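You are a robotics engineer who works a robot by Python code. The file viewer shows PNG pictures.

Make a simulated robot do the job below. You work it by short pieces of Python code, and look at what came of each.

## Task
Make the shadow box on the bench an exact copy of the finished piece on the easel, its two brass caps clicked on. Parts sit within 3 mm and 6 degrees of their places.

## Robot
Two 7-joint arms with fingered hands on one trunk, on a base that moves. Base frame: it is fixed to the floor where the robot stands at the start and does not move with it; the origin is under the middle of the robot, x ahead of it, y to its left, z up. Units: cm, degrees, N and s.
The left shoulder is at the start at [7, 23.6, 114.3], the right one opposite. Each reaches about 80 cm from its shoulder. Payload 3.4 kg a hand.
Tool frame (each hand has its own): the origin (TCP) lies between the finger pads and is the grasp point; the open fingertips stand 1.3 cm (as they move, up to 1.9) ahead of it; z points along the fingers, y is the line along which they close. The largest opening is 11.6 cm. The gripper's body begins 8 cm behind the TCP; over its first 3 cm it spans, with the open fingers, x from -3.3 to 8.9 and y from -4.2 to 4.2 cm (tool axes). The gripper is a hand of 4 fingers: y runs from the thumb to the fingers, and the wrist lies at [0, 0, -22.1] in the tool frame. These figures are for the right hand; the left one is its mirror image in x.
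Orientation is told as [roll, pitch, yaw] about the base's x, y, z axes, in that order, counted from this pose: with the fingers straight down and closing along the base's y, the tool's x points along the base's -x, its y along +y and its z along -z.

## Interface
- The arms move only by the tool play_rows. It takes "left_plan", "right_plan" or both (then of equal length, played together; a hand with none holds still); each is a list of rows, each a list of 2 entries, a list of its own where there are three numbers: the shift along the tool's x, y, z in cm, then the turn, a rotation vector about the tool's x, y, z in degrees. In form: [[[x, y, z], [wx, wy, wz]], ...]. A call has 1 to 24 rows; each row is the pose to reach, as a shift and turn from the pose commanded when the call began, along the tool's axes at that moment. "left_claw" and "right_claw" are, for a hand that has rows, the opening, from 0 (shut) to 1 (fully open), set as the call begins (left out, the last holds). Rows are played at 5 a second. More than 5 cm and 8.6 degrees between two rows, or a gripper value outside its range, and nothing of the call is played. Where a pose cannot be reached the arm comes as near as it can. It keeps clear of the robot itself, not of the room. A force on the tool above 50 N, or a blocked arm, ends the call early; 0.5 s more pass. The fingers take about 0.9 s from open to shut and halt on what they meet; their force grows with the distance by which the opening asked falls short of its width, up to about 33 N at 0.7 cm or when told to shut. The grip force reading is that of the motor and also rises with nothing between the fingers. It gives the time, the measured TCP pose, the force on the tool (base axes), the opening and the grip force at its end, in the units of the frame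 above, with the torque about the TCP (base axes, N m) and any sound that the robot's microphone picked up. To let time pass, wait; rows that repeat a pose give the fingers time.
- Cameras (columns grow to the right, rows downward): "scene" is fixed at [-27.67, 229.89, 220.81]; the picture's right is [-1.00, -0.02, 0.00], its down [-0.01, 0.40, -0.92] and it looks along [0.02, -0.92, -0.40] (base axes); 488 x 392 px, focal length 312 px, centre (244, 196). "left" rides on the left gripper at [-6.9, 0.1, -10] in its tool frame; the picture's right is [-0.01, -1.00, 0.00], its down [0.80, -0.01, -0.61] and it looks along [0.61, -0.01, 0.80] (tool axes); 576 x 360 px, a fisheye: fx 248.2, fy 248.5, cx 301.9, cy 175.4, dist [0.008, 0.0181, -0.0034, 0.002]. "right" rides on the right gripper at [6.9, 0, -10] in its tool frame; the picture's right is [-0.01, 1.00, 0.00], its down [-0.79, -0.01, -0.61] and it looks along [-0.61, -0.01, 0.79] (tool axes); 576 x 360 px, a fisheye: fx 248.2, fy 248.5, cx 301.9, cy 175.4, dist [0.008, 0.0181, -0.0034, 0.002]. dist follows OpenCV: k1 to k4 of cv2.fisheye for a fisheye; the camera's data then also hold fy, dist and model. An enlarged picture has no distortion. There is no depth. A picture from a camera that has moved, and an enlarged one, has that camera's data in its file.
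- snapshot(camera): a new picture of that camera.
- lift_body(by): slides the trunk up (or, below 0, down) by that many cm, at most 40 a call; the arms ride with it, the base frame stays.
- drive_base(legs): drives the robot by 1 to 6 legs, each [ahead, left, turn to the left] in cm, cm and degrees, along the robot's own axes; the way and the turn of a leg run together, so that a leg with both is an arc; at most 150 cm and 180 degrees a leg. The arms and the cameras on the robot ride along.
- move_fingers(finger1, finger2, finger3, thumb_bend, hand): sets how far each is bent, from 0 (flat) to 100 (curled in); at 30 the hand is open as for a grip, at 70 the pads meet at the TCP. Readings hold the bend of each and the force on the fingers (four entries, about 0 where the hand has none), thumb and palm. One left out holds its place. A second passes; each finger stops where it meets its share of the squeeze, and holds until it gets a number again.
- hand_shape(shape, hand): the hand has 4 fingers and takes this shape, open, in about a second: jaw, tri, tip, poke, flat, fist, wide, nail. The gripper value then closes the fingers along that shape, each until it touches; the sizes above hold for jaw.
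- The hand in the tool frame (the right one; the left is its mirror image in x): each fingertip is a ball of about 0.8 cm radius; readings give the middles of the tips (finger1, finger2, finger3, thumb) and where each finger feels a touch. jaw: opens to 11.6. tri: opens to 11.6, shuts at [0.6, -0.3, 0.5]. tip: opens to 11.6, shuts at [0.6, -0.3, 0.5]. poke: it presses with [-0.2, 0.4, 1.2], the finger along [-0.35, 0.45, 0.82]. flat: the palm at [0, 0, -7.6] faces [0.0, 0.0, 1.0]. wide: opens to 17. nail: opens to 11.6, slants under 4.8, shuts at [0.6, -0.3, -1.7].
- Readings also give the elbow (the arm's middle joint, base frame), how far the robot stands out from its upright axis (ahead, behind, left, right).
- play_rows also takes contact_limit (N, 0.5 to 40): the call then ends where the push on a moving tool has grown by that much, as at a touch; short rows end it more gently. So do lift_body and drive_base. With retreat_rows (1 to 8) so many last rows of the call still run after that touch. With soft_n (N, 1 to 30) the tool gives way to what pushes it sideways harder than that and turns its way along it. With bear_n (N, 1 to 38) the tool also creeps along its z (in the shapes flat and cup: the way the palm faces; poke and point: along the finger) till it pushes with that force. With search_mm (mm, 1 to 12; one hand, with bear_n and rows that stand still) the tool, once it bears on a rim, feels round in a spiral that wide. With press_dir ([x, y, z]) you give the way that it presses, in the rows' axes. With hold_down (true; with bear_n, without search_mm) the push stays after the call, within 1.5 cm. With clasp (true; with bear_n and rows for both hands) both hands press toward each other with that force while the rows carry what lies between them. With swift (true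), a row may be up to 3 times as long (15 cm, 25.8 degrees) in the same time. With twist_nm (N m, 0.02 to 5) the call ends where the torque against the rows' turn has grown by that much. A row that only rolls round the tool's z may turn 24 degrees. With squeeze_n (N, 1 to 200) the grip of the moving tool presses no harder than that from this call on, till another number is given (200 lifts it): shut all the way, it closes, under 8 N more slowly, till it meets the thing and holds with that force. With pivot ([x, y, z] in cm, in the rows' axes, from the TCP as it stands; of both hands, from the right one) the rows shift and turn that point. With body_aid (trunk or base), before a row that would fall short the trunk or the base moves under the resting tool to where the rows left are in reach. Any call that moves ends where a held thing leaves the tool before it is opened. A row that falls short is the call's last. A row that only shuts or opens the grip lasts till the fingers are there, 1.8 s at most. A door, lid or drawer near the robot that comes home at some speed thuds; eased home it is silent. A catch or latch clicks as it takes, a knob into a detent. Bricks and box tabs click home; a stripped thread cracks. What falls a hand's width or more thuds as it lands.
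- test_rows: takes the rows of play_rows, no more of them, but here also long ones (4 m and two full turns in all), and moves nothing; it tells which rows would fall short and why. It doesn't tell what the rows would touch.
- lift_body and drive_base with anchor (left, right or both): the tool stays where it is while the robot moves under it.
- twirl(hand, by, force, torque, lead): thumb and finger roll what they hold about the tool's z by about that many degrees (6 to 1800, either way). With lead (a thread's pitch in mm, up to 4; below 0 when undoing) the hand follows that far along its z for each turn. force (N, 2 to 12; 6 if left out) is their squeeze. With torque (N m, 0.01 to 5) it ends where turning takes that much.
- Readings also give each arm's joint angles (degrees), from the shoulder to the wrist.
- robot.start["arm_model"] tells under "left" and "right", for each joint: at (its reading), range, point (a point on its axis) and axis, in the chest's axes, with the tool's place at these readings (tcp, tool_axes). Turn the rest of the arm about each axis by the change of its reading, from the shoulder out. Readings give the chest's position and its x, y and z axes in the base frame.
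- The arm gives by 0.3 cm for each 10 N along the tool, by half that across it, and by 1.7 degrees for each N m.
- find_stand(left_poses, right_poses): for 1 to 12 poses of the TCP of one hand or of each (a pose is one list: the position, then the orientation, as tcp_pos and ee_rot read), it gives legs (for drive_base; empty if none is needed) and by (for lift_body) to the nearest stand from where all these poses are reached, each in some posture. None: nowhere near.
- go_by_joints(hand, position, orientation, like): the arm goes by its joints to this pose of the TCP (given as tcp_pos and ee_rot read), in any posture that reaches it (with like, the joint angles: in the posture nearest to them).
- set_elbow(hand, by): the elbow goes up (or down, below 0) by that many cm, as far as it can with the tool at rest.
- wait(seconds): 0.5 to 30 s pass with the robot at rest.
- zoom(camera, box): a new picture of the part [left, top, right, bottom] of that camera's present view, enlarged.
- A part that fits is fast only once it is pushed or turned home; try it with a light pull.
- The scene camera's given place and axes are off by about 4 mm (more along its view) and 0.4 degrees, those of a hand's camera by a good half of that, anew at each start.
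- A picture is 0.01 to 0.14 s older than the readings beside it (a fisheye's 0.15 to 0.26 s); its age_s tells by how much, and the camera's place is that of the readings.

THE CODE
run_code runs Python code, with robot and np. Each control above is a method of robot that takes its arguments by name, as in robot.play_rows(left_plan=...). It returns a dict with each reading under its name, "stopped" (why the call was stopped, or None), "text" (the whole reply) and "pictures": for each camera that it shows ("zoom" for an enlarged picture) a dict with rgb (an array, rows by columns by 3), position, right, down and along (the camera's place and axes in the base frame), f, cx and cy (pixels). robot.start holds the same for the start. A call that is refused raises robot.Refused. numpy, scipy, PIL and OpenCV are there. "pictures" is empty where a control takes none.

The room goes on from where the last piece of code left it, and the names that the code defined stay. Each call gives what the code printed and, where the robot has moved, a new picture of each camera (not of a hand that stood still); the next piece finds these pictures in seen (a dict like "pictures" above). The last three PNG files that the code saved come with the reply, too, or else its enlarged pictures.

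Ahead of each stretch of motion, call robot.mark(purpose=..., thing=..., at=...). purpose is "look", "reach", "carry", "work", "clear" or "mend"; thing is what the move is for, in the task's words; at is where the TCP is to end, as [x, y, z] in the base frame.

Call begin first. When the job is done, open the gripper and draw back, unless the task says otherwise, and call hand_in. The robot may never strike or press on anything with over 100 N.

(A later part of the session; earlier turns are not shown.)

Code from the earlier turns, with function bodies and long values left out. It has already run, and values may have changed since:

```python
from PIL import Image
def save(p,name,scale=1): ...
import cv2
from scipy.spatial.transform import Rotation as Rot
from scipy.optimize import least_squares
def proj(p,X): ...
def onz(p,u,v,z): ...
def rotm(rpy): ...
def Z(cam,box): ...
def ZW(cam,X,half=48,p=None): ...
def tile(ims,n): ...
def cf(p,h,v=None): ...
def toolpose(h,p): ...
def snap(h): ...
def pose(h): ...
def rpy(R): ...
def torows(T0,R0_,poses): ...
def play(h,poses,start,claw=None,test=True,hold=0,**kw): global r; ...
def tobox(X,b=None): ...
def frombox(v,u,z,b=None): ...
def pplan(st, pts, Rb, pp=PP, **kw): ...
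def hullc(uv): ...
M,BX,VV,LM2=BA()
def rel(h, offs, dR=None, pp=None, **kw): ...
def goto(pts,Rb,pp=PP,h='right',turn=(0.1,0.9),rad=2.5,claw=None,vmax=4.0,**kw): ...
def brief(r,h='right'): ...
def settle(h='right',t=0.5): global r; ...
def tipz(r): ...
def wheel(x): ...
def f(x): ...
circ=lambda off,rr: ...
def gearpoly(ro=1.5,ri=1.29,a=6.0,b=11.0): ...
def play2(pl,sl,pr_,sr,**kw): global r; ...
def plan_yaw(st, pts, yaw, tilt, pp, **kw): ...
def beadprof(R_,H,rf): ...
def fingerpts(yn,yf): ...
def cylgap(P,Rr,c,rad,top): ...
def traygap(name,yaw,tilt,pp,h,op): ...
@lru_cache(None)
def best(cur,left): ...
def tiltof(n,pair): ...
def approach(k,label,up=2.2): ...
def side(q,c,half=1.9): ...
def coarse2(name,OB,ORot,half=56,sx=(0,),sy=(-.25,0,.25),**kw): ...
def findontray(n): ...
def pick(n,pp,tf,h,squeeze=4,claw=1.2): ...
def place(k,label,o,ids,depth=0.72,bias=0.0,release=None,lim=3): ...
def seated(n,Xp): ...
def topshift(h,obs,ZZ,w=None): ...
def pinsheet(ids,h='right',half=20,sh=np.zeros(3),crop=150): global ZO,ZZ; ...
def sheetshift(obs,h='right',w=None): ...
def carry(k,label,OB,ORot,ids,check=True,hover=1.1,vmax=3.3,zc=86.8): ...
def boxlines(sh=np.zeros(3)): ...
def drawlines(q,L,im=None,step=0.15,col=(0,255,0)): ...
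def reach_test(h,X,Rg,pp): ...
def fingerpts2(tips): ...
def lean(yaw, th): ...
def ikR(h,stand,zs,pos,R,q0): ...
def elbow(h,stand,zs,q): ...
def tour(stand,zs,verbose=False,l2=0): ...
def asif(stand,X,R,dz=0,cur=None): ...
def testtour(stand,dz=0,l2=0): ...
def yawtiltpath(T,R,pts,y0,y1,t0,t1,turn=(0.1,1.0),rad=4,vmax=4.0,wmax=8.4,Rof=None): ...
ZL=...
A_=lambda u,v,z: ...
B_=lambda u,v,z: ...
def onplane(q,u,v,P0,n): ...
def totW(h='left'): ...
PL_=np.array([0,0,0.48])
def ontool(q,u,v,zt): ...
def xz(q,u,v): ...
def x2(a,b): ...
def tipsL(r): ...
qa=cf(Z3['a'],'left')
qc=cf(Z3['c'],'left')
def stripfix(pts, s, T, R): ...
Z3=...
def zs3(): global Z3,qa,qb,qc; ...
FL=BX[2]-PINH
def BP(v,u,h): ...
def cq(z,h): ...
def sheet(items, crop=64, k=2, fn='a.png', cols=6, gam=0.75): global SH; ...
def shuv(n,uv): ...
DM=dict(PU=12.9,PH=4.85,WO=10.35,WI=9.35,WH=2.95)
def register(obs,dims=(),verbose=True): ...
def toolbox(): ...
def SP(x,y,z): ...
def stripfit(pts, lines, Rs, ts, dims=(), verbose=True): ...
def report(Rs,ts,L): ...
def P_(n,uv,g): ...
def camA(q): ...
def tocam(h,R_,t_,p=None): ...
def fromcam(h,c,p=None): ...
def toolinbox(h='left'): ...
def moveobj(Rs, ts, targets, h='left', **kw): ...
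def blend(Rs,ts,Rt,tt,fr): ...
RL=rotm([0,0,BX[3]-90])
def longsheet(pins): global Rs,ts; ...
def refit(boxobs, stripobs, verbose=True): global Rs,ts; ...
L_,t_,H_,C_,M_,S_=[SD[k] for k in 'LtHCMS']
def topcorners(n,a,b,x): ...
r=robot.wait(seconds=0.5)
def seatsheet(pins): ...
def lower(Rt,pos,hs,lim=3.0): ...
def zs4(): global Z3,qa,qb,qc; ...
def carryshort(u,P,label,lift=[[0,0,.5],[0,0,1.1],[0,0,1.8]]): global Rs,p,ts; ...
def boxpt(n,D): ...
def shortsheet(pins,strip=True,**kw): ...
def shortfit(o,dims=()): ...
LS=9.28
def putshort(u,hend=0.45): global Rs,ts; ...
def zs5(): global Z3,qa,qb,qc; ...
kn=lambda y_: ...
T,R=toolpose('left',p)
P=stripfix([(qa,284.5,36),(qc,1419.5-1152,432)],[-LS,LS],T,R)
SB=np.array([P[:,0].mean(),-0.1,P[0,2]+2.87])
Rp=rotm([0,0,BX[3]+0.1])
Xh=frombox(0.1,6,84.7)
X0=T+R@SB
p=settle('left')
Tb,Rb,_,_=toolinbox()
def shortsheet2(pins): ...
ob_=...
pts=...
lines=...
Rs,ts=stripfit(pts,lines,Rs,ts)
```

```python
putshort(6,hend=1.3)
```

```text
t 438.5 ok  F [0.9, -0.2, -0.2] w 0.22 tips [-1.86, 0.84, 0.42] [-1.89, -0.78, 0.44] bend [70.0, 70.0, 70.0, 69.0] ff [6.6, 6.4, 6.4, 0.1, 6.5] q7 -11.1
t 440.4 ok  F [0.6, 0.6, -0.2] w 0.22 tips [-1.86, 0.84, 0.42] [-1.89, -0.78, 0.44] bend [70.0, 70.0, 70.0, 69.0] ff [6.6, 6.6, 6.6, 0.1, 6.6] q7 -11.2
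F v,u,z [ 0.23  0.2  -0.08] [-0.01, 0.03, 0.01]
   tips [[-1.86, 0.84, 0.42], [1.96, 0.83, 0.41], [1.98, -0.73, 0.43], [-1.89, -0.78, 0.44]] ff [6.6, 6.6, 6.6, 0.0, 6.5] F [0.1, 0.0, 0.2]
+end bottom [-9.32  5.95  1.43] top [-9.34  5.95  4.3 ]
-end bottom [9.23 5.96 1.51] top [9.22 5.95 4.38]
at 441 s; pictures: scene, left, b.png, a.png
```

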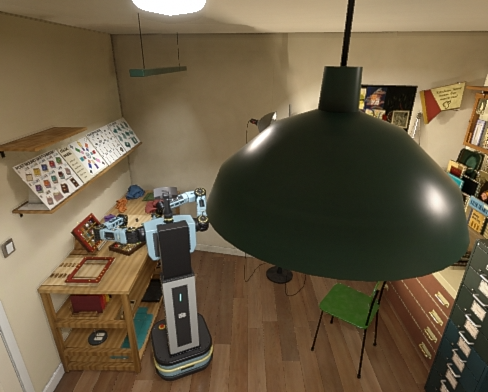

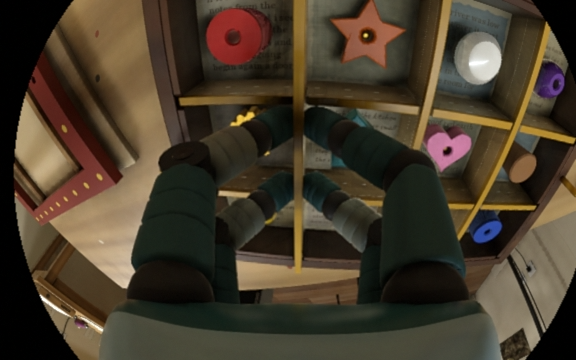

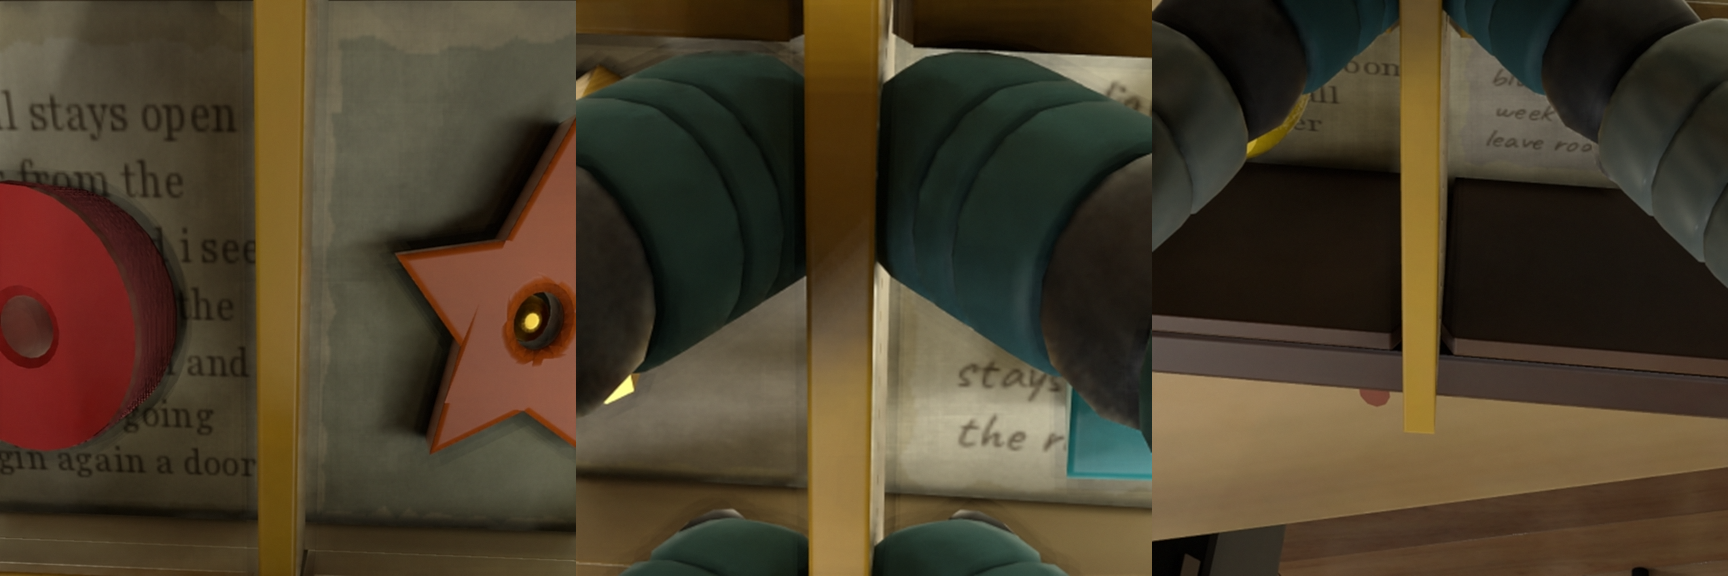

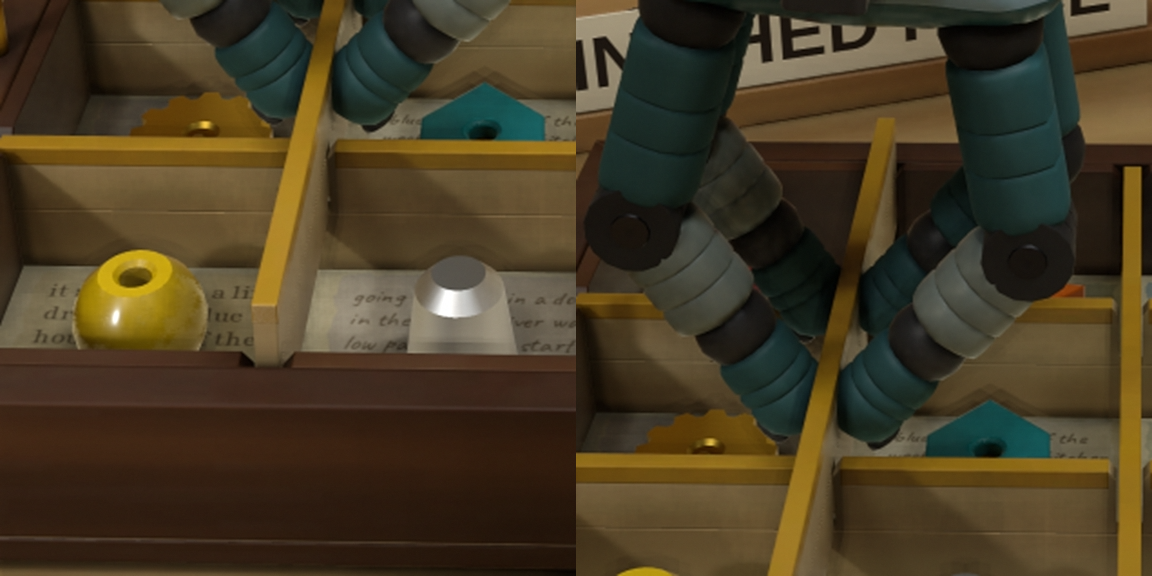

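```python
robot.mark(purpose='clear',thing='third short divider',at=[float(x) for x in pose('left')[0]])
rel('left',[[0,0,0]]*2,claw=1.0/11.6,squeeze_n=10); brief(r,'left'); p=settle('left'); tipsL(r); zs5(); Image.open('a.png').save('b.png')
pr_=snap('right'); save(tile([ZW('right',BP(v_,u_,2),34,pr_)['rgb'][::-1,::-1] for v_,u_ in ((-5,6),(4,6),(-2,-6))],3),'a.png')
```

```text
t 442.0 ok  F [-0.4, 0.0, -0.3] w 1.08 tips [-1.95, 1.16, 0.38] [-1.89, -1.29, 0.39] bend [67.0, 67.0, 67.0, 66.0] ff [0.1, 0.0, 0.1, 0.0, 0.0] q7 -11.2
   tips [[-1.95, 1.16, 0.38], [1.89, 1.28, 0.37], [1.85, -1.34, 0.41], [-1.89, -1.29, 0.39]] ff [0.0, 0.0, 0.1, 0.0, 0.1] F [-0.1, 0.4, 0.4]
at 443 s; pictures: scene, left, b.png, a.png
```

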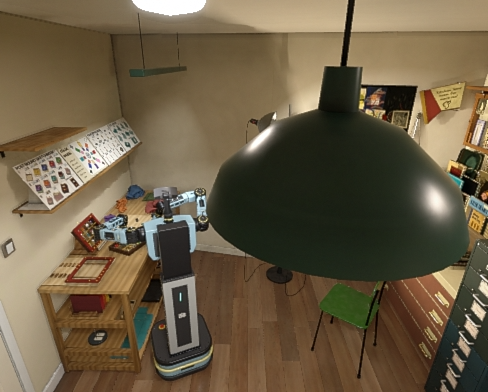

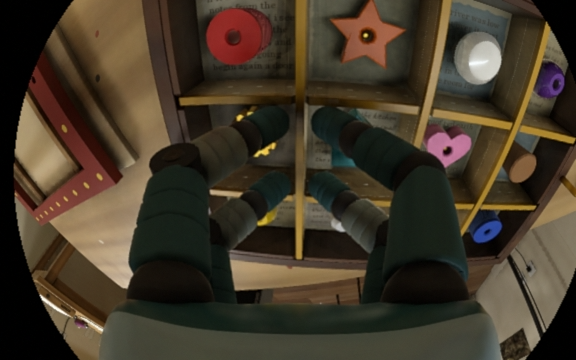

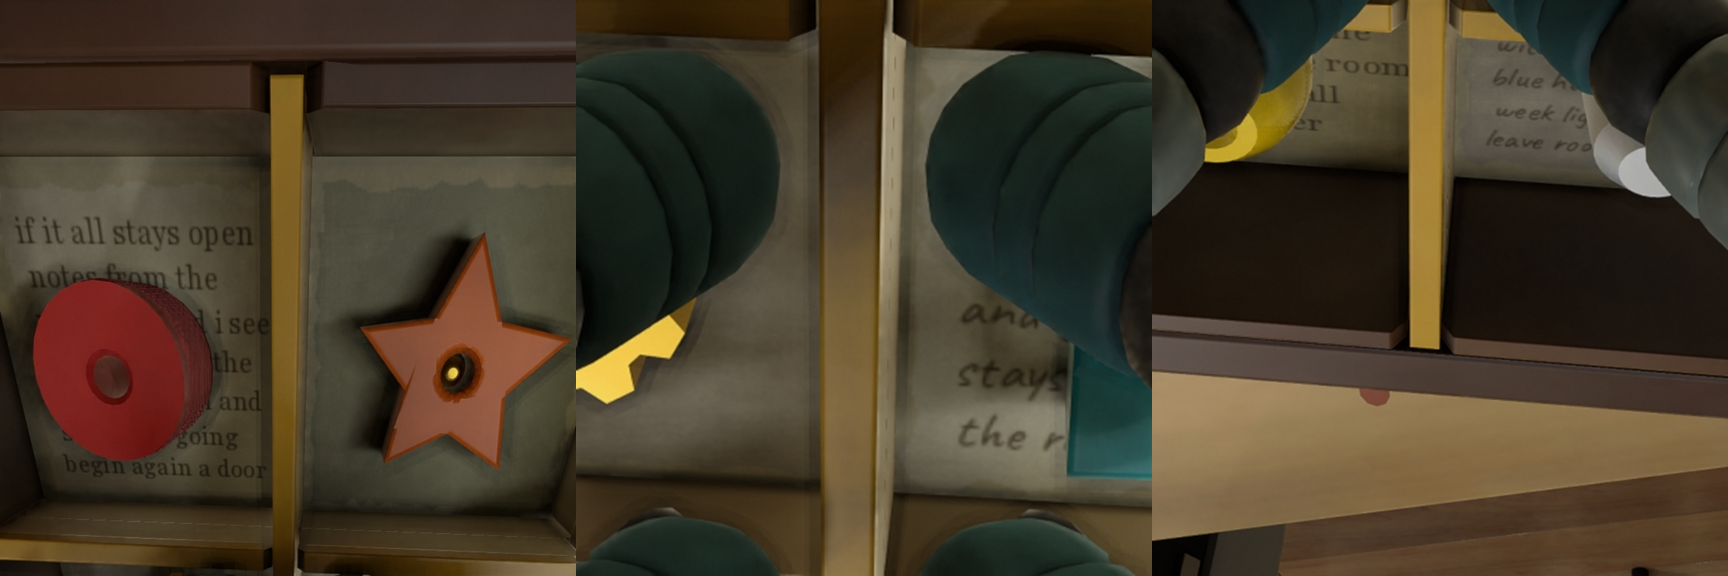

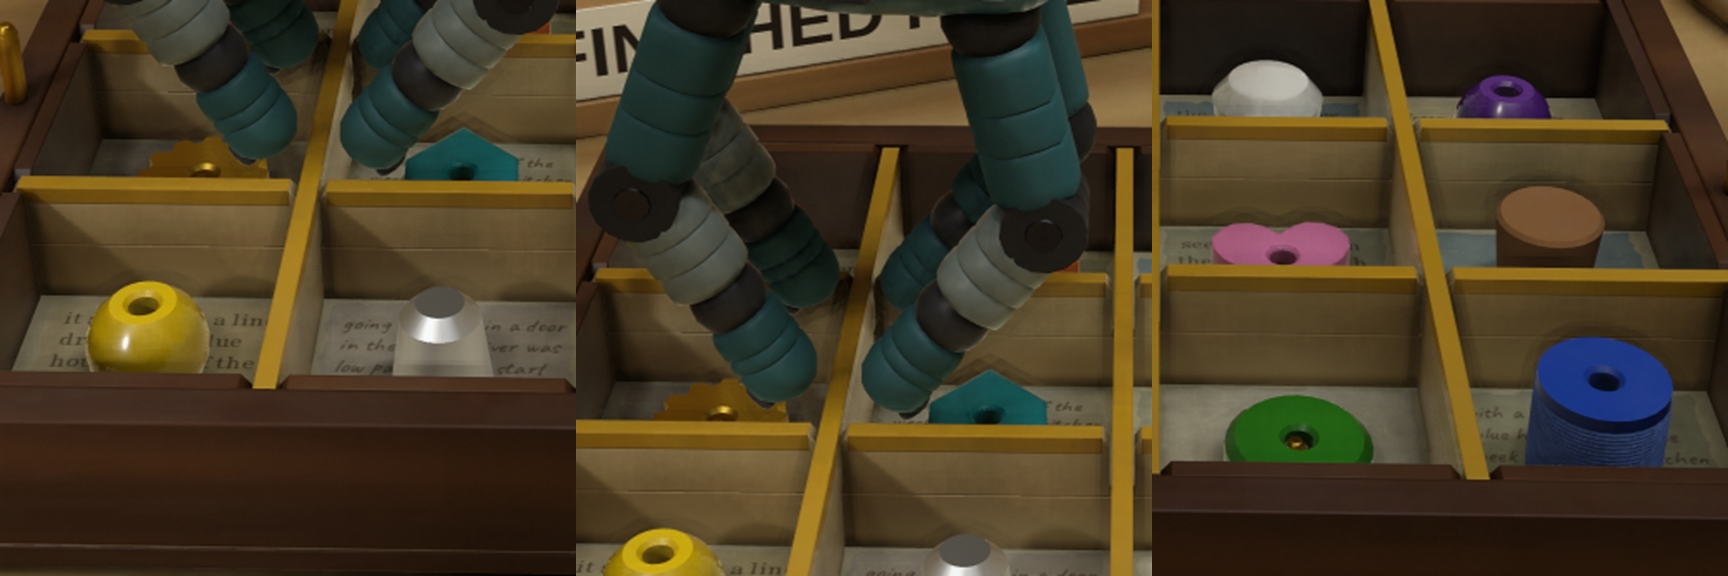

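```python
qc1,qd1,qf1=[cf(ZL[k],'left') for k in 'cdf']
for zf in (82.7,82.9,83.1):
    d_={'FRc':onz(qc1,182,197,zf),'F1':onz(qc1,191,297,zf),'F2':onz(qc1,199,392,zf),'s1':onz(qc1,361,271,zf),'hole':onz(qc1,520,342,zf),'s2':onz(qd1,767-576,252,zf),'NRc':onz(qd1,979-576,340,zf),'N1':onz(qd1,946-576,452,zf),'N2':onz(qd1,914-576,559,zf),'N7':onz(qf1,902-576,928-576,zf),'NLc':onz(qf1,883-576,991-576,zf),
        'oFR':onz(qc1,132,131,zf),'oNR':onz(qd1,1050-576,312,zf),'oNL':onz(qf1,917-576,1025-576,zf),'iFR':onz(qc1,236,262,zf),'iNR':onz(qd1,912-576,367,zf)}
    print(zf,{k:np.round(v[:2],2).tolist() for k,v in d_.items()})
X=onz(qc1,132,131,82.9); print('thickness',onplane(qc1,160,128,X,np.array([0,1,0.])))
X=onz(qd1,1050-576,312,82.9); print('thickness',onplane(qd1,1055-576,298,X,np.array([0,1,0.])))
X=onz(qc1,236,262,82.9); print('thickness',onplane(qc1,262,330,X,np.array([1,0,0.])))
st=pose('left'); Rg=lean(-90,0); Rp=rotm([0,0,BX[3]-90])
ps=[(np.array([80,38,91.]),lean(-80,0)),(np.array([92.8,45.3,82.9]),Rg),(np.array([92.8,45.3,90]),Rg),(np.array([81,40,90.]),Rg),(frombox(10,0,90),Rp),(frombox(10,0,84.8),Rp)]
print(robot.test_rows(left_plan=torows(*st,ps))['text'])
```

```text
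82.7 {'FRc': [93.05, 31.8], 'F1': [93.08, 34.97], 'F2': [93.12, 38.34], 's1': [87.84, 31.84], 'hole': [82.81, 32.06], 's2': [77.81, 31.98], 'NRc': [72.64, 32.03], 'N1': [72.66, 35.22], 'N2': [72.7, 38.59], 'N7': [72.88, 55.43], 'NLc': [72.92, 58.6], 'oFR': [94.28, 30.43], 'oNR': [71.23, 30.67], 'oNL': [71.56, 59.8], 'iFR': [91.62, 33.19], 'iNR': [74.0, 33.36]}
82.9 {'FRc': [92.92, 31.72], 'F1': [92.94, 34.87], 'F2': [92.99, 38.22], 's1': [87.74, 31.76], 'hole': [82.74, 31.97], 's2': [77.76, 31.89], 'NRc': [72.62, 31.95], 'N1': [72.64, 35.12], 'N2': [72.68, 38.47], 'N7': [72.86, 55.21], 'NLc': [72.9, 58.36], 'oFR': [94.14, 30.36], 'oNR': [71.22, 30.59], 'oNL': [71.54, 59.56], 'iFR': [91.49, 33.1], 'iNR': [73.97, 33.27]}
83.1 {'FRc': [92.79, 31.64], 'F1': [92.81, 34.77], 'F2': [92.85, 38.1], 's1': [87.63, 31.68], 'hole': [82.66, 31.89], 's2': [77.71, 31.81], 'NRc': [72.6, 31.86], 'N1': [72.63, 35.02], 'N2': [72.67, 38.35], 'N7': [72.84, 55.0], 'NLc': [72.88, 58.13], 'oFR': [94.0, 30.28], 'oNR': [71.21, 30.52], 'oNL': [71.53, 59.32], 'iFR': [91.36, 33.01], 'iNR': [73.94, 33.17]}
thickness [94.15 30.36 81.72]
thickness [71.25 30.59 81.89]
thickness [91.49 35.62 81.81]
every row is in reach
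left fingertips at the last pose, as now bent (base frame): [[76.4, 3.8, 84.3], [77.9, 7.2, 84.3], [75.6, 8.2, 84.3], [74.1, 4.7, 84.3]]
at 443 s; pictures: scene
```

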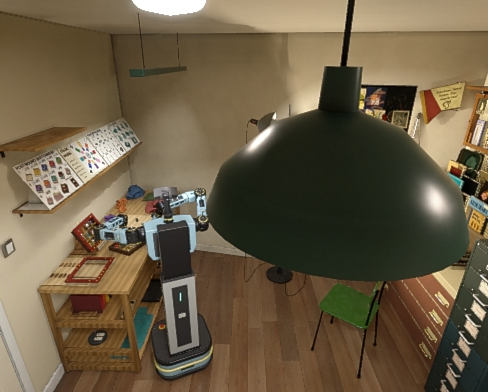

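```python
G=np.array([92.8,45.3,82.4]); Rg=lean(-90.1,0)
robot.mark(purpose='reach',thing='red frame',at=[float(x) for x in G-Rg@PL_])
T,R=pose('left'); P0_=T+R@PL_
st=(T,R); ps=pplan(st,[P0_+[0,0,5.3],[78,36,89.3],G+[0,0,5.5],G+[0,0,2.5]],Rg,pp=PL_,turn=(0.1,0.85),rad=3.5)
play('left',ps[:3],st); play('left',ps[3:],ps[2],claw=3.6/11.6,squeeze_n=10); brief(r,'left'); p=settle('left'); PL5=p
Z3={'a':Z('left',[242,10,362,130]),'b':Z('left',[252,110,352,210]),'c':Z('left',[252,190,352,290]),'d':Z('left',[440,10,560,130])}
qa,qb,qc,qd=[cf(Z3[k],'left') for k in 'abcd']; save(tile([Z3[k]['rgb'] for k in 'abcd'],2),'a.png')
```

```text
t 446.7 ok  F [1.2, 0.3, -0.1] w 3.7 tips [-1.91, 2.63, 0.38] [-1.95, -2.62, 0.34] bend [58.0, 58.0, 58.0, 57.0] ff [0.1, 0.0, 0.0, 0.0, 0.0] q7 -133.3
at 447 s; pictures: scene, left, a.png
```

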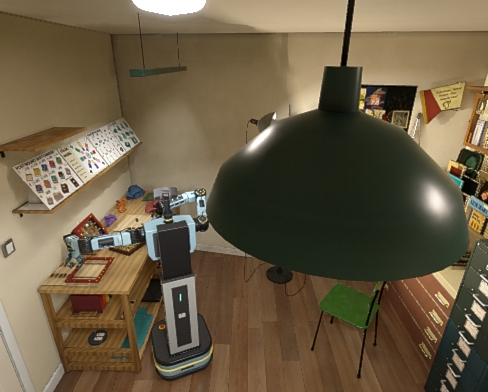

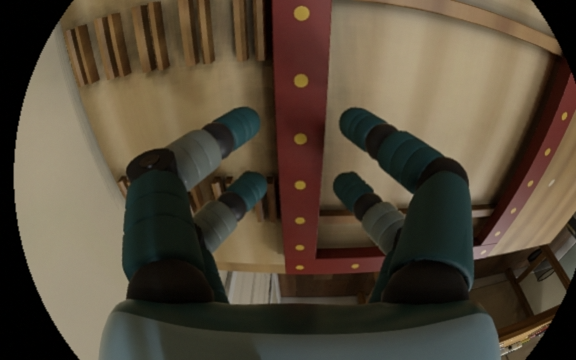

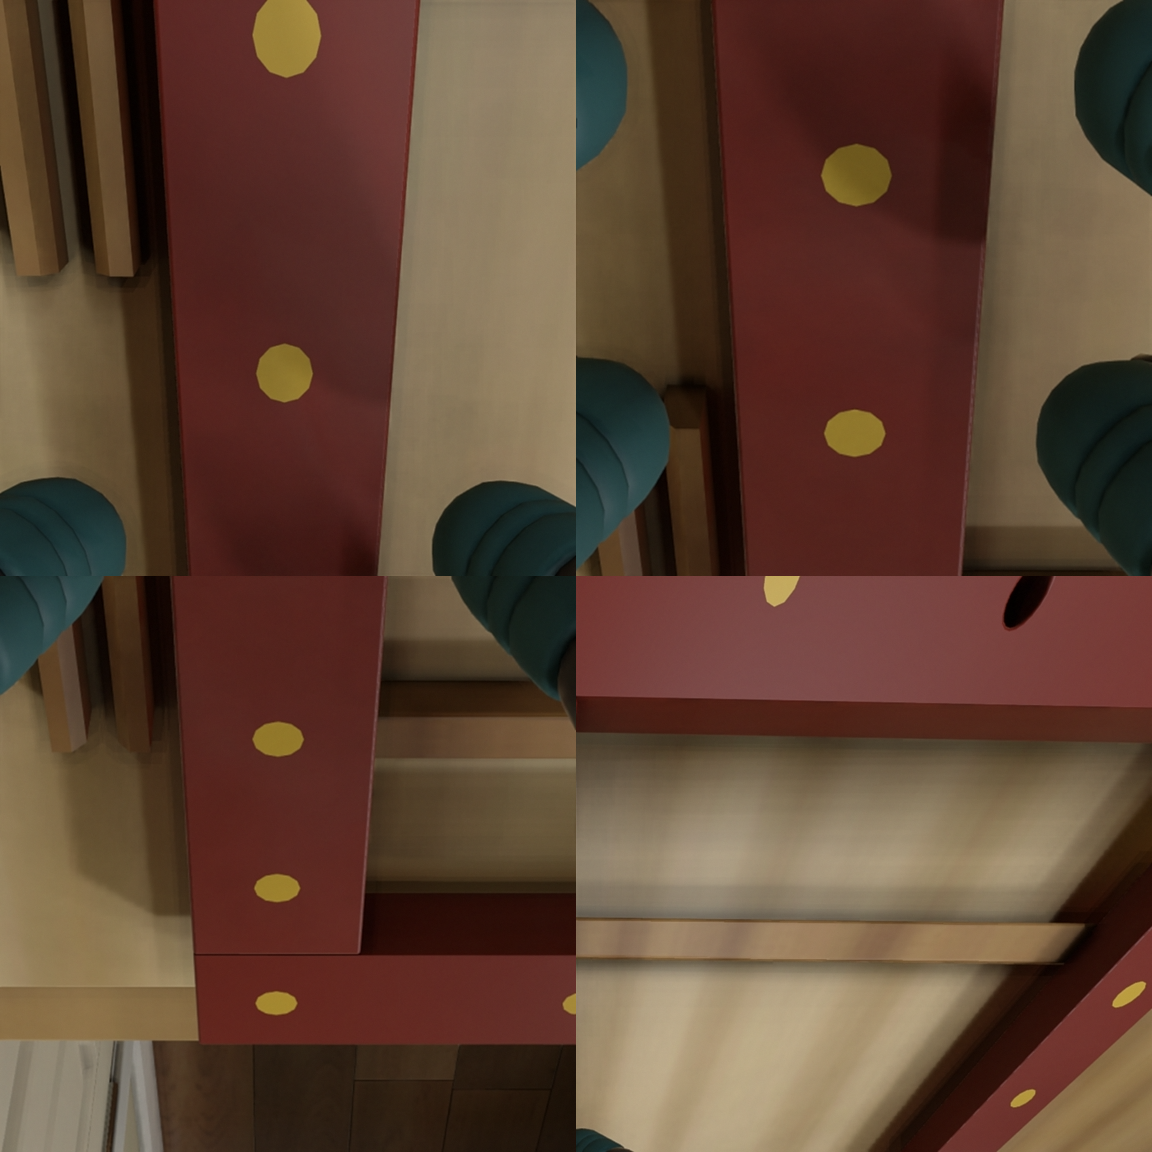

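```python
# frame coordinates: x along the long bars (as the tool's x), y across (toward the far bar), z down from the top face
DOTS={f'{s}{k+3}':np.array([k*3.3,sg*10.0,0]) for s,sg in (('F',1),('N',-1)) for k in range(-3,4)}
DOTS.update({f'{s}{j}':np.array([sg*13.0,y_,0]) for s,sg in (('L',1),('R',-1)) for j,y_ in enumerate((10,5,-5,-10))})
def finddots(h,Rf,tf,fix,names=None,tol=1.0):
    p=snap(h); out={}; ims=[]
    for n in (names or DOTS):
        X=tf+Rf@DOTS[n]; q0=fix(p,h)
        if (X-q0['position'])@q0['along']<1: continue
        u,v=proj(q0,X)[0]
        if not(25<u<565 and 8<v<300): continue
        hf=20 if h=='right' else 30; z=Z(h,[np.clip(u-hf,0,576),np.clip(v-min(hf,v),0,360),np.clip(u+hf,0,576),np.clip(v+min(hf,v),0,360)]); q=fix(z,h)
        c,A,hl=hullc(proj(q,np.array([X+Rf@[.35*np.cos(a),.35*np.sin(a),0] for a in np.linspace(0,6.28,24)])))
        im=cv2.GaussianBlur(z['rgb'],(0,0),0.8).astype(float)+3; g=im[...,1]/im[...,0]
        red=(g<0.68)&(im[...,2]/im[...,1]>0.75); m=((g>0.7)&(im[...,2]/im[...,1]<0.68)).astype(np.uint8)
        nl,lab,stt,cen=cv2.connectedComponentsWithStats(m); best=None; sc_=z['f']/np.linalg.norm(X-q['position'])
        for k in range(1,nl):
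            if 0.6*A<stt[k,4]<1.6*A and np.linalg.norm(cen[k]-c)<tol*sc_:
                mk=(lab==k).astype(np.uint8); rim=(cv2.dilate(mk,np.ones((13,13),np.uint8))>0)&~(cv2.dilate(mk,np.ones((7,7),np.uint8))>0)
                if red[rim].mean()>0.9 and (best is None or np.linalg.norm(cen[k]-c)<np.linalg.norm(best-c)): best=cen[k]+0.5
        if best is not None: out[n]=(h,z,best+proj(q,X)[0]-c)
    return out
def framefit(obs,Rf,tf,fix,verbose=True):
    def f(x):
        R_=Rf@Rot.from_rotvec(x[:3]).as_matrix(); return np.r_[np.ravel([(proj(fix(z,h),tf+x[3:]+R_@DOTS[n.split()[-1]])[0]-uv)*2148/z['f']/(1 if h=='right' else 2) for n,(h,z,uv) in obs.items()]),x[:3]/0.1,x[3:]/2]
    sg=np.r_[[.01]*3,[.1]*3]; s=least_squares(f,np.zeros(6),x_scale=sg,loss='soft_l1',jac=lambda x:np.stack([(f(x+d)-f(x-d))/(2*d.sum()) for d in np.diag(sg*0.05)],1))
    if verbose: print({n:np.round(e,1).tolist() for n,e in zip(obs,s.fun[:-6].reshape(-1,2))})
    return Rf@Rot.from_rotvec(s.x[:3]).as_matrix(),tf+s.x[3:]
T,R=toolpose('left',p); Rf,tf=lean(-90.1,0),np.array([82.8,45.3,82.9])
ob_=finddots('left',Rf,tf,cf); Rf,tf=framefit(ob_,Rf,tf,cf); print(tf,rpy(Rf),R.T@(tf-T))
inF=lambda q,u,v:Rf.T@(onplane(q,u,v,tf,Rf[:,2])-tf)
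print('bar edges',inF(qb,722-576,170),inF(qb,993-576,170),'inner corner',inF(qc,359,953-576),'outer corner',inF(qc,199,1043-576))
print('thickness',Rf.T@(onplane(qc,500,893-576,tf+Rf@[inF(qc,500,955-576)[0],0,0],Rf[:,0])-tf))
```

```text
{'F1': [-0.7, -0.2], 'F2': [0.1, -0.0], 'F3': [0.2, -0.2], 'F4': [0.5, -0.0], 'F5': [0.6, 0.0], 'F6': [0.7, 0.2], 'N2': [0.3, -1.5], 'N3': [-0.2, 0.6], 'N4': [-0.9, 1.6], 'L0': [1.0, -0.0], 'L1': [-3.9, 0.1]}
[82.92 45.39 83.11] [ -0.21   0.24 -89.98] [ -0.17 -10.09   2.21]
bar edges [-0.05 11.32  0.  ] [-0.07  8.67 -0.  ] inner corner [11.56  8.71 -0.  ] outer corner [14.23 11.34  0.  ]
thickness [11.61  6.31  1.16]
at 447 s; pictures: 2092_zoom.png, 2093_zoom.png, 2094_zoom.png
```

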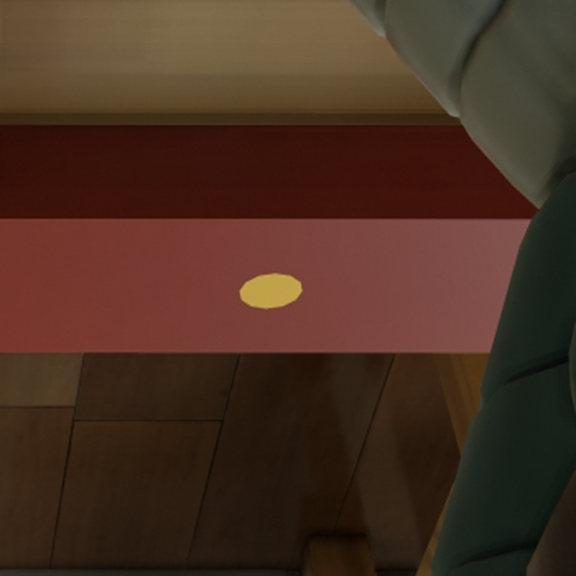

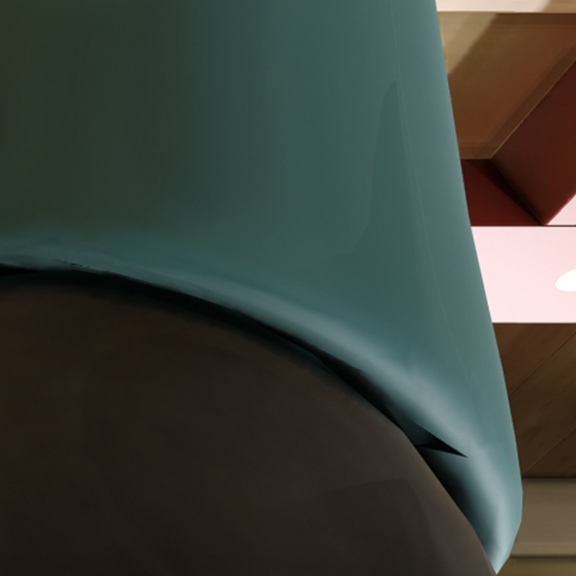

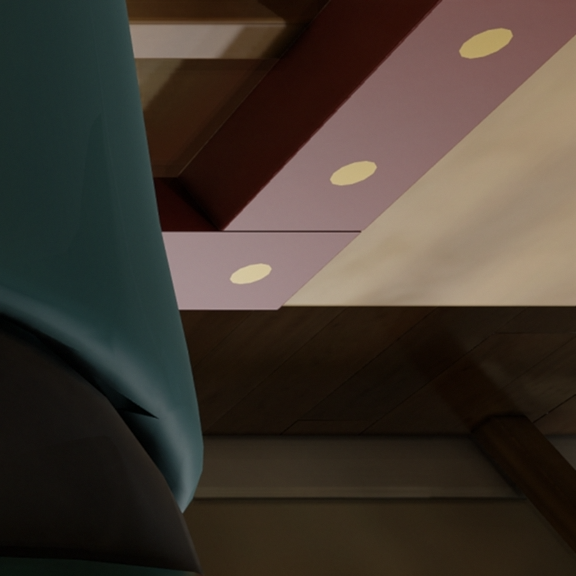

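```python
for k in DOTS: DOTS[k]=DOTS[k]*1.01
DOTS['L1'][1]=DOTS['R1'][1]=5.0; DOTS['L2'][1]=DOTS['R2'][1]=-5.0
Rf,tf=framefit(ob_,Rf,tf,cf); c=R.T@(tf+Rf@[0,10.06,0.58]-T); print(c,Rot.from_matrix(R.T@Rf).as_rotvec(degrees=True))
d=R@(c-[0,-0.02,0.5])
rel('left',[d*[.8,.8,.35],d*[1,1,.7],d],contact_limit=4); brief(r,'left'); p=settle('left'); T,R=toolpose('left',p)
ob_=finddots('left',Rf,tf,cf); Rf,tf=framefit(ob_,Rf,tf,cf); c=R.T@(tf+Rf@[0,10.06,0.58]-T); print('bar centre in the tool',c,Rot.from_matrix(R.T@Rf).as_rotvec(degrees=True),r['left_mean force'],r['left_torque'])
if abs(c[2]-0.5)<0.16 and abs(c[1])<0.2:
    rel('left',[[0,0,0]]*2,claw=0.0,squeeze_n=20); brief(r,'left'); p=settle('left'); tipsL(r); print(r.get('left_touch'),r['left_mean force'],r['left_torque'])
save(snap('left'),'a.png',2)
```

```text
{'F1': [-0.7, -0.3], 'F2': [0.1, -0.0], 'F3': [0.2, -0.2], 'F4': [0.5, -0.0], 'F5': [0.5, 0.0], 'F6': [0.6, 0.2], 'N2': [0.3, -1.4], 'N3': [-0.2, 0.6], 'N4': [-0.9, 1.6], 'L0': [0.9, -0.0], 'L1': [-1.5, 0.1]}
[-0.11 -0.12  2.88] [-0.16 -0.09  0.05]
t 448.6 ok  F [0.3, 0.0, -0.7] w 3.7 tips [-1.91, 2.63, 0.38] [-1.95, -2.62, 0.34] bend [58.0, 58.0, 58.0, 57.0] ff [0.0, 0.1, 0.1, 0.0, 0.0] q7 -133.1
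{'F1': [-1.1, -0.4], 'F2': [-0.2, -0.2], 'F3': [0.3, -0.1], 'F4': [0.7, 0.0], 'F5': [1.0, 0.1], 'F6': [1.2, 0.3], 'N3': [0.2, 0.0], 'N4': [-1.1, 0.9], 'L0': [1.2, -0.3], 'L1': [-1.0, 0.2]}
bar centre in the tool [0.11 0.08 0.51] [-0.21 -0.11  0.04] [-0.25, -0.27, -0.09] [0.0, -0.03, -0.02]
t 450.5 ok  F [0.9, -0.1, 0.4] w 2.41 tips [-1.86, 1.86, 0.43] [-1.8, -1.78, 0.4] bend [62.0, 62.0, 64.0, 62.0] ff [18.0, 17.6, 17.2, 0.0, 18.3] q7 -133.0
   tips [[-1.86, 1.86, 0.43], [1.9, 1.88, 0.4], [1.98, -1.81, 0.46], [-1.8, -1.78, 0.4]] ff [18.0, 17.6, 17.2, 0.0, 18.2] F [0.6, -0.1, 0.2]
[[-1.95, 1.45, 0.45], [1.91, 1.34, 0.34], [1.91, -1.27, 0.44], [-1.9, -1.24, 0.35]] [0.18, 0.29, -0.13] [0.02, -0.03, -0.02]
at 451 s; pictures: scene, left, a.png
```

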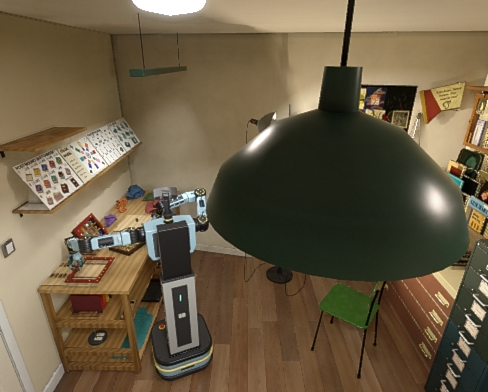

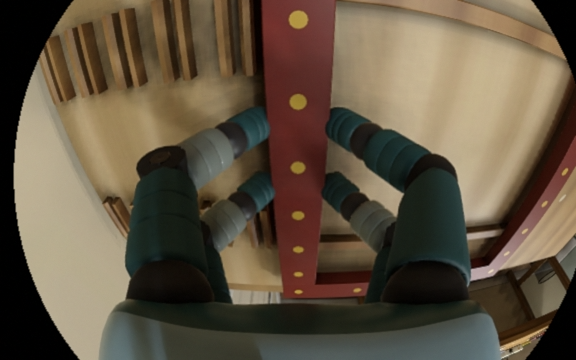

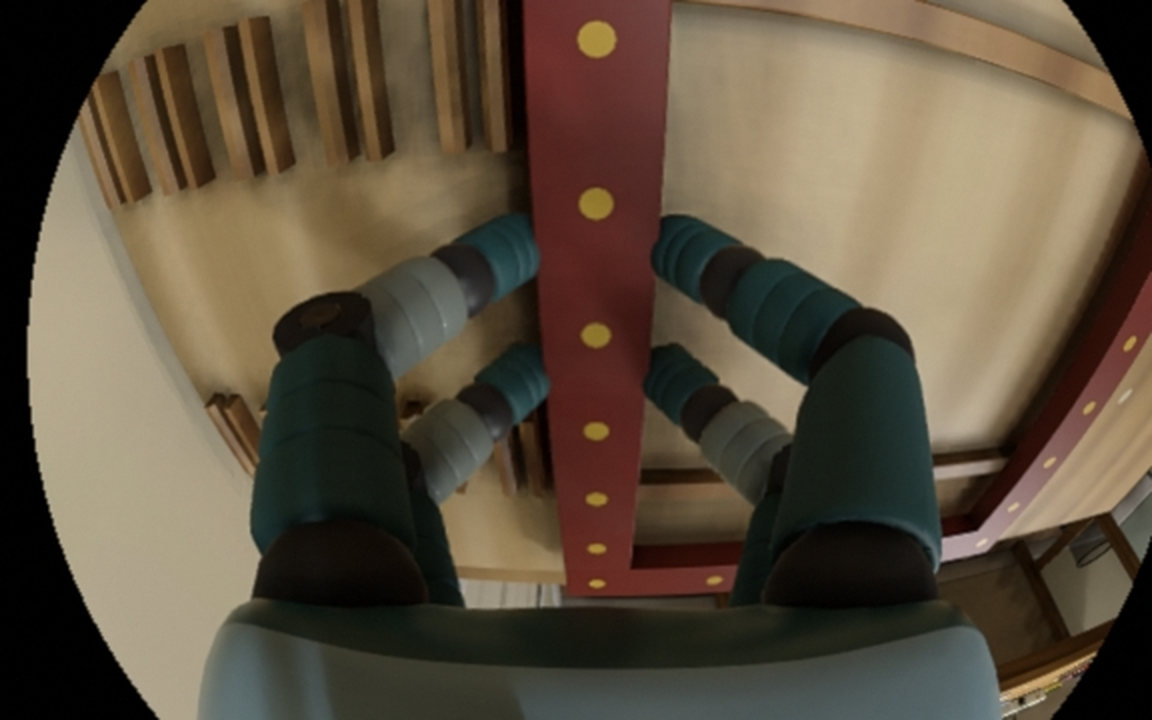

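```python
def frameintool(Rf,tf,verbose=False):
    p=snap('left'); T,R=toolpose('left',p); o_=finddots('left',Rf,tf,cf,tol=1.3); Rf,tf=framefit(o_,Rf,tf,cf,verbose); FT=(R.T@Rf,R.T@(tf-T))
    print(len(o_),'dots; bar centre',FT[1]+FT[0]@[0,10.06,0.58],'turn',Rot.from_matrix(FT[0]).as_rotvec(degrees=True)); return FT
FT=frameintool(Rf,tf)
robot.mark(purpose='carry',thing='red frame',at=[float(x) for x in frombox(10.06,0,84.9)])
rel('left',[[0,0,.5],[0,0,1.2],[0,0,2.0]],contact_limit=8); brief(r,'left'); p=settle('left'); tipsL(r); print(r['left_mean force'],r['left_torque'])
T,R=pose('left'); FT=frameintool(R@FT[0],T+R@FT[1],True); save(ZW('scene',np.array([83,45,85.]),24,snap('scene')),'a.png',2)
```

```text
10 dots; bar centre [ 0.12 -0.02  0.46] turn [-0.14 -0.16 -0.03]
t 452.3 ok  F [-0.8, 0.2, -2.1] w 2.41 tips [-1.86, 1.86, 0.43] [-1.8, -1.78, 0.4] bend [63.0, 63.0, 63.0, 62.0] ff [18.4, 17.6, 17.6, 0.1, 18.5] q7 -132.4
   tips [[-1.86, 1.86, 0.43], [1.9, 1.88, 0.4], [1.98, -1.81, 0.46], [-1.8, -1.78, 0.4]] ff [18.3, 17.7, 17.6, 0.0, 18.5] F [-0.4, -0.5, -2.2]
[0.21, -0.29, -1.87] [0.01, -0.16, -0.01]
{'F1': [-1.1, -0.5], 'F2': [-0.1, -0.1], 'F3': [0.3, -0.0], 'F4': [0.7, 0.1], 'F5': [0.9, 0.2], 'F6': [0.9, 0.1], 'N3': [0.1, 0.0], 'N4': [-0.8, 0.9], 'L0': [1.1, -0.3], 'L1': [-1.1, 0.3]}
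10 dots; bar centre [ 0.12 -0.03  0.46] turn [-1.49 -0.38 -0.09]
at 453 s; pictures: scene, left, a.png
```

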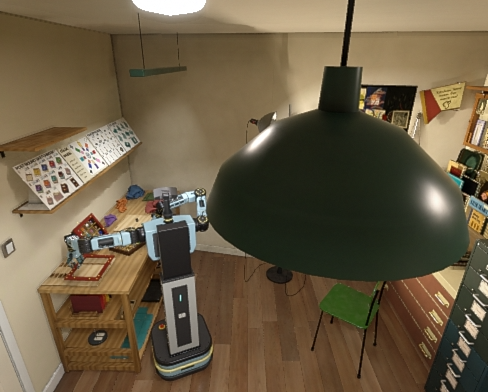

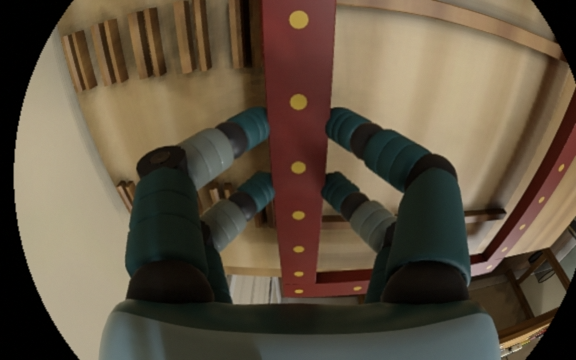

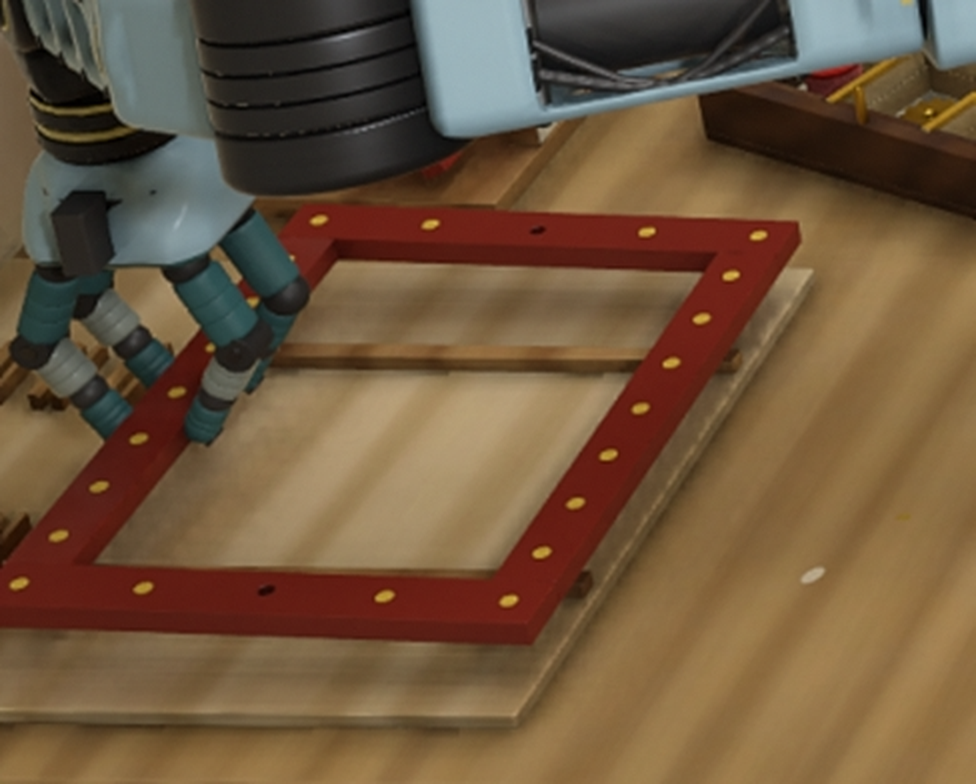

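```python
FTH=1.17
Rp=RL@FT[0].T; T,R=pose('left'); X0=T+R@FT[1]; Xh=frombox(0,0,FL+0.2+6.0+FTH)
goto([np.r_[X0[0]-1,X0[1],89.3],[71.5,41,89.3],[66.7,19,89.2],Xh],Rp,pp=FT[1],h='left',turn=(0.2,0.9),rad=5,vmax=2.6); brief(r,'left'); p=settle('left'); tipsL(r); print(r['left_mean force'],r['left_torque'])
T,R=pose('left'); FT=frameintool(R@FT[0],T+R@FT[1],True)
pr_=snap('right'); save(ZW('right',BP(0,0,4),95,pr_)['rgb'][::-1,::-1],'b.png',1.6)
sheet([('L '+n,'left',boxpt(n,DM)) for n in ('p01','p12','p11','p22','p10','postL')]+[('R '+n,'right',boxpt(n,DM)) for n in ('cNL','cNR','postL','postR','baseL','baseR')])
```

```text
t 457.8 ok  F [0.0, 0.0, -1.5] w 2.41 tips [-1.86, 1.86, 0.43] [-1.8, -1.78, 0.4] bend [63.0, 63.0, 63.0, 62.0] ff [18.2, 17.7, 17.7, 0.1, 18.3] q7 -127.1
   tips [[-1.86, 1.86, 0.43], [1.9, 1.88, 0.4], [1.98, -1.81, 0.46], [-1.8, -1.78, 0.4]] ff [18.2, 17.7, 17.7, 0.1, 18.4] F [0.0, 1.4, -1.6]
[-0.11, 0.05, -1.76] [-0.06, -0.18, -0.01]
{'F1': [-1.0, -0.3], 'F2': [-0.1, 0.1], 'F3': [0.5, 0.0], 'F4': [0.9, 0.0], 'F5': [1.2, -0.0], 'N4': [-0.3, 0.5], 'L1': [-0.5, 0.0]}
7 dots; bar centre [ 0.12 -0.02  0.47] turn [-2.92 -0.45 -0.12]
L p01 [128. 128.]; L p12 [383. 129.]; L p11 [639. 127.]; L p22 [896. 127.]; L p10 [1152.  128.]; L postL [1408.  128.]; R cNL [128. 384.]; R cNR [384. 383.]; R postL [640. 383.]; R postR [896. 385.]; R baseL [1151.  384.]; R baseR [1407.  383.];
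at 458 s; pictures: scene, left, b.png, a.png
```

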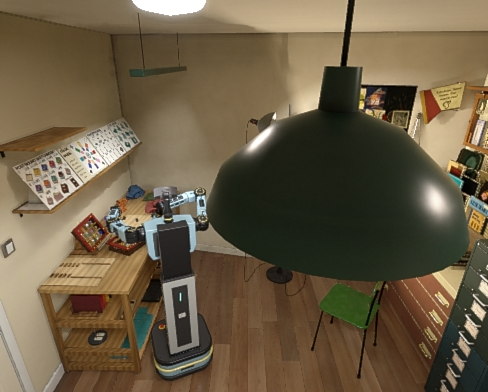

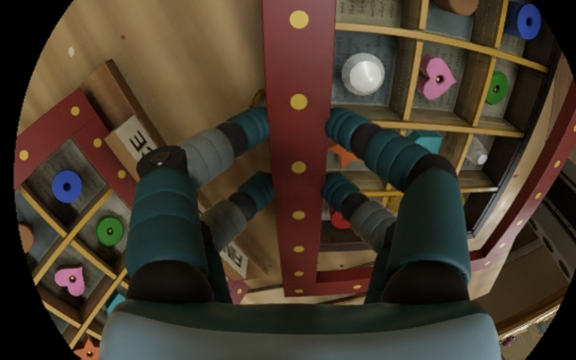

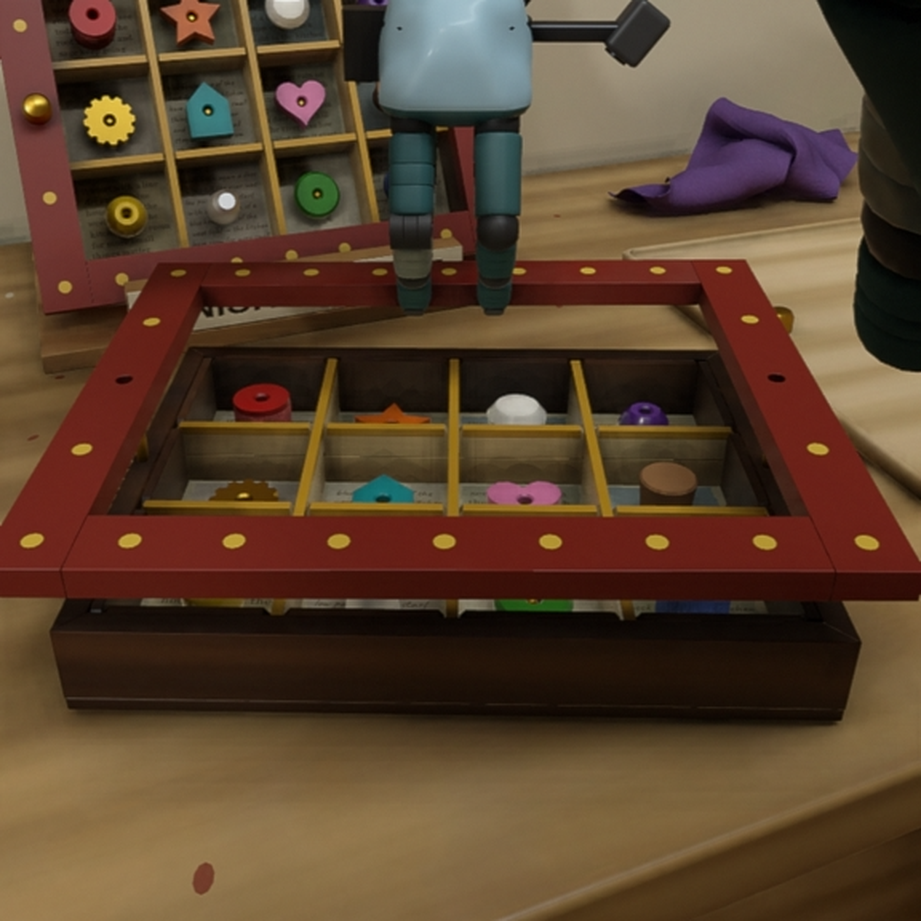

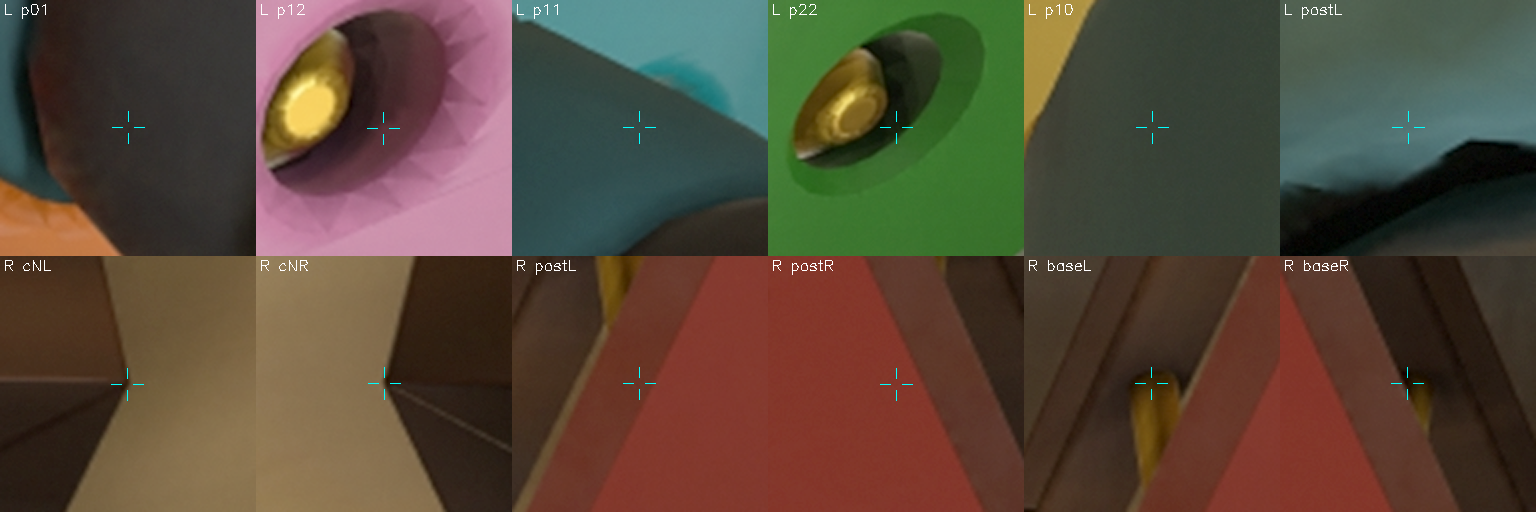

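```python
register({n:shuv(n,uv) for n,uv in {'L p12':(310,112),'L p22':(856,113),'R cNL':(128,382),'R cNR':(385,383),'R baseL':(1154,385)}.items()})
Tb,Rb,_,_=toolinbox(); Rf,tf=Rb@FT[0],Tb+Rb@FT[1]
oR=finddots('right',Rf,tf,cq); Rf,tf=framefit(oR,Rf,tf,cq); print('right only',tobox(tf)-[0,0,FL],Rot.from_matrix(RL.T@Rf).as_rotvec(degrees=True)); print('left only',tobox(Tb+Rb@FT[1])-[0,0,FL],Rot.from_matrix(RL.T@Rb@FT[0]).as_rotvec(degrees=True))
sheet([('L '+n,'left',boxpt(n,DM)) for n in ('p12','p22','na0','nb0','na-6','nb-6','iNL','cNL','na6','nb6')]+[('R hL','right',tf+Rf@[12.99,0,0]),('R hR','right',tf+Rf@[-12.99,0,0])])
```

```text
{'left': (array([-0.02, -0.05,  0.01]), array([0.13, 0.03, 0.28])), 'right': (array([ 0.14, -0.06, -0.06]), array([ 0.17, -0.01,  0.2 ]))} {'PU': 12.988, 'PH': 4.923, 'WO': 10.367, 'WI': 9.387, 'WH': 2.995, 'MW': 0.46, 'LH': 2.839, 'LI': 8.996}
{'L p12': [0.1, -0.0], 'L p22': [-0.1, 0.0], 'R cNL': [0.2, 0.1], 'R cNR': [0.0, 0.1], 'R baseL': [-0.3, -0.3]}
{}
right only [0.03 0.19 7.02] [-1.47 -0.44  0.07]
left only [0.03 0.19 7.02] [-1.47 -0.44  0.07]
L p12 [128. 128.]; L p22 [383. 128.]; L na0 [641. 127.]; L nb0 [895. 128.]; L na-6 [1153.  128.]; L nb-6 [1408.  154.]; L iNL [129. 384.]; L cNL [383. 383.]; L na6 [641. 384.]; L nb6 [895. 384.]; R hL [1152.  384.]; R hR [1407.  384.];
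at 458 s; pictures: a.png
```

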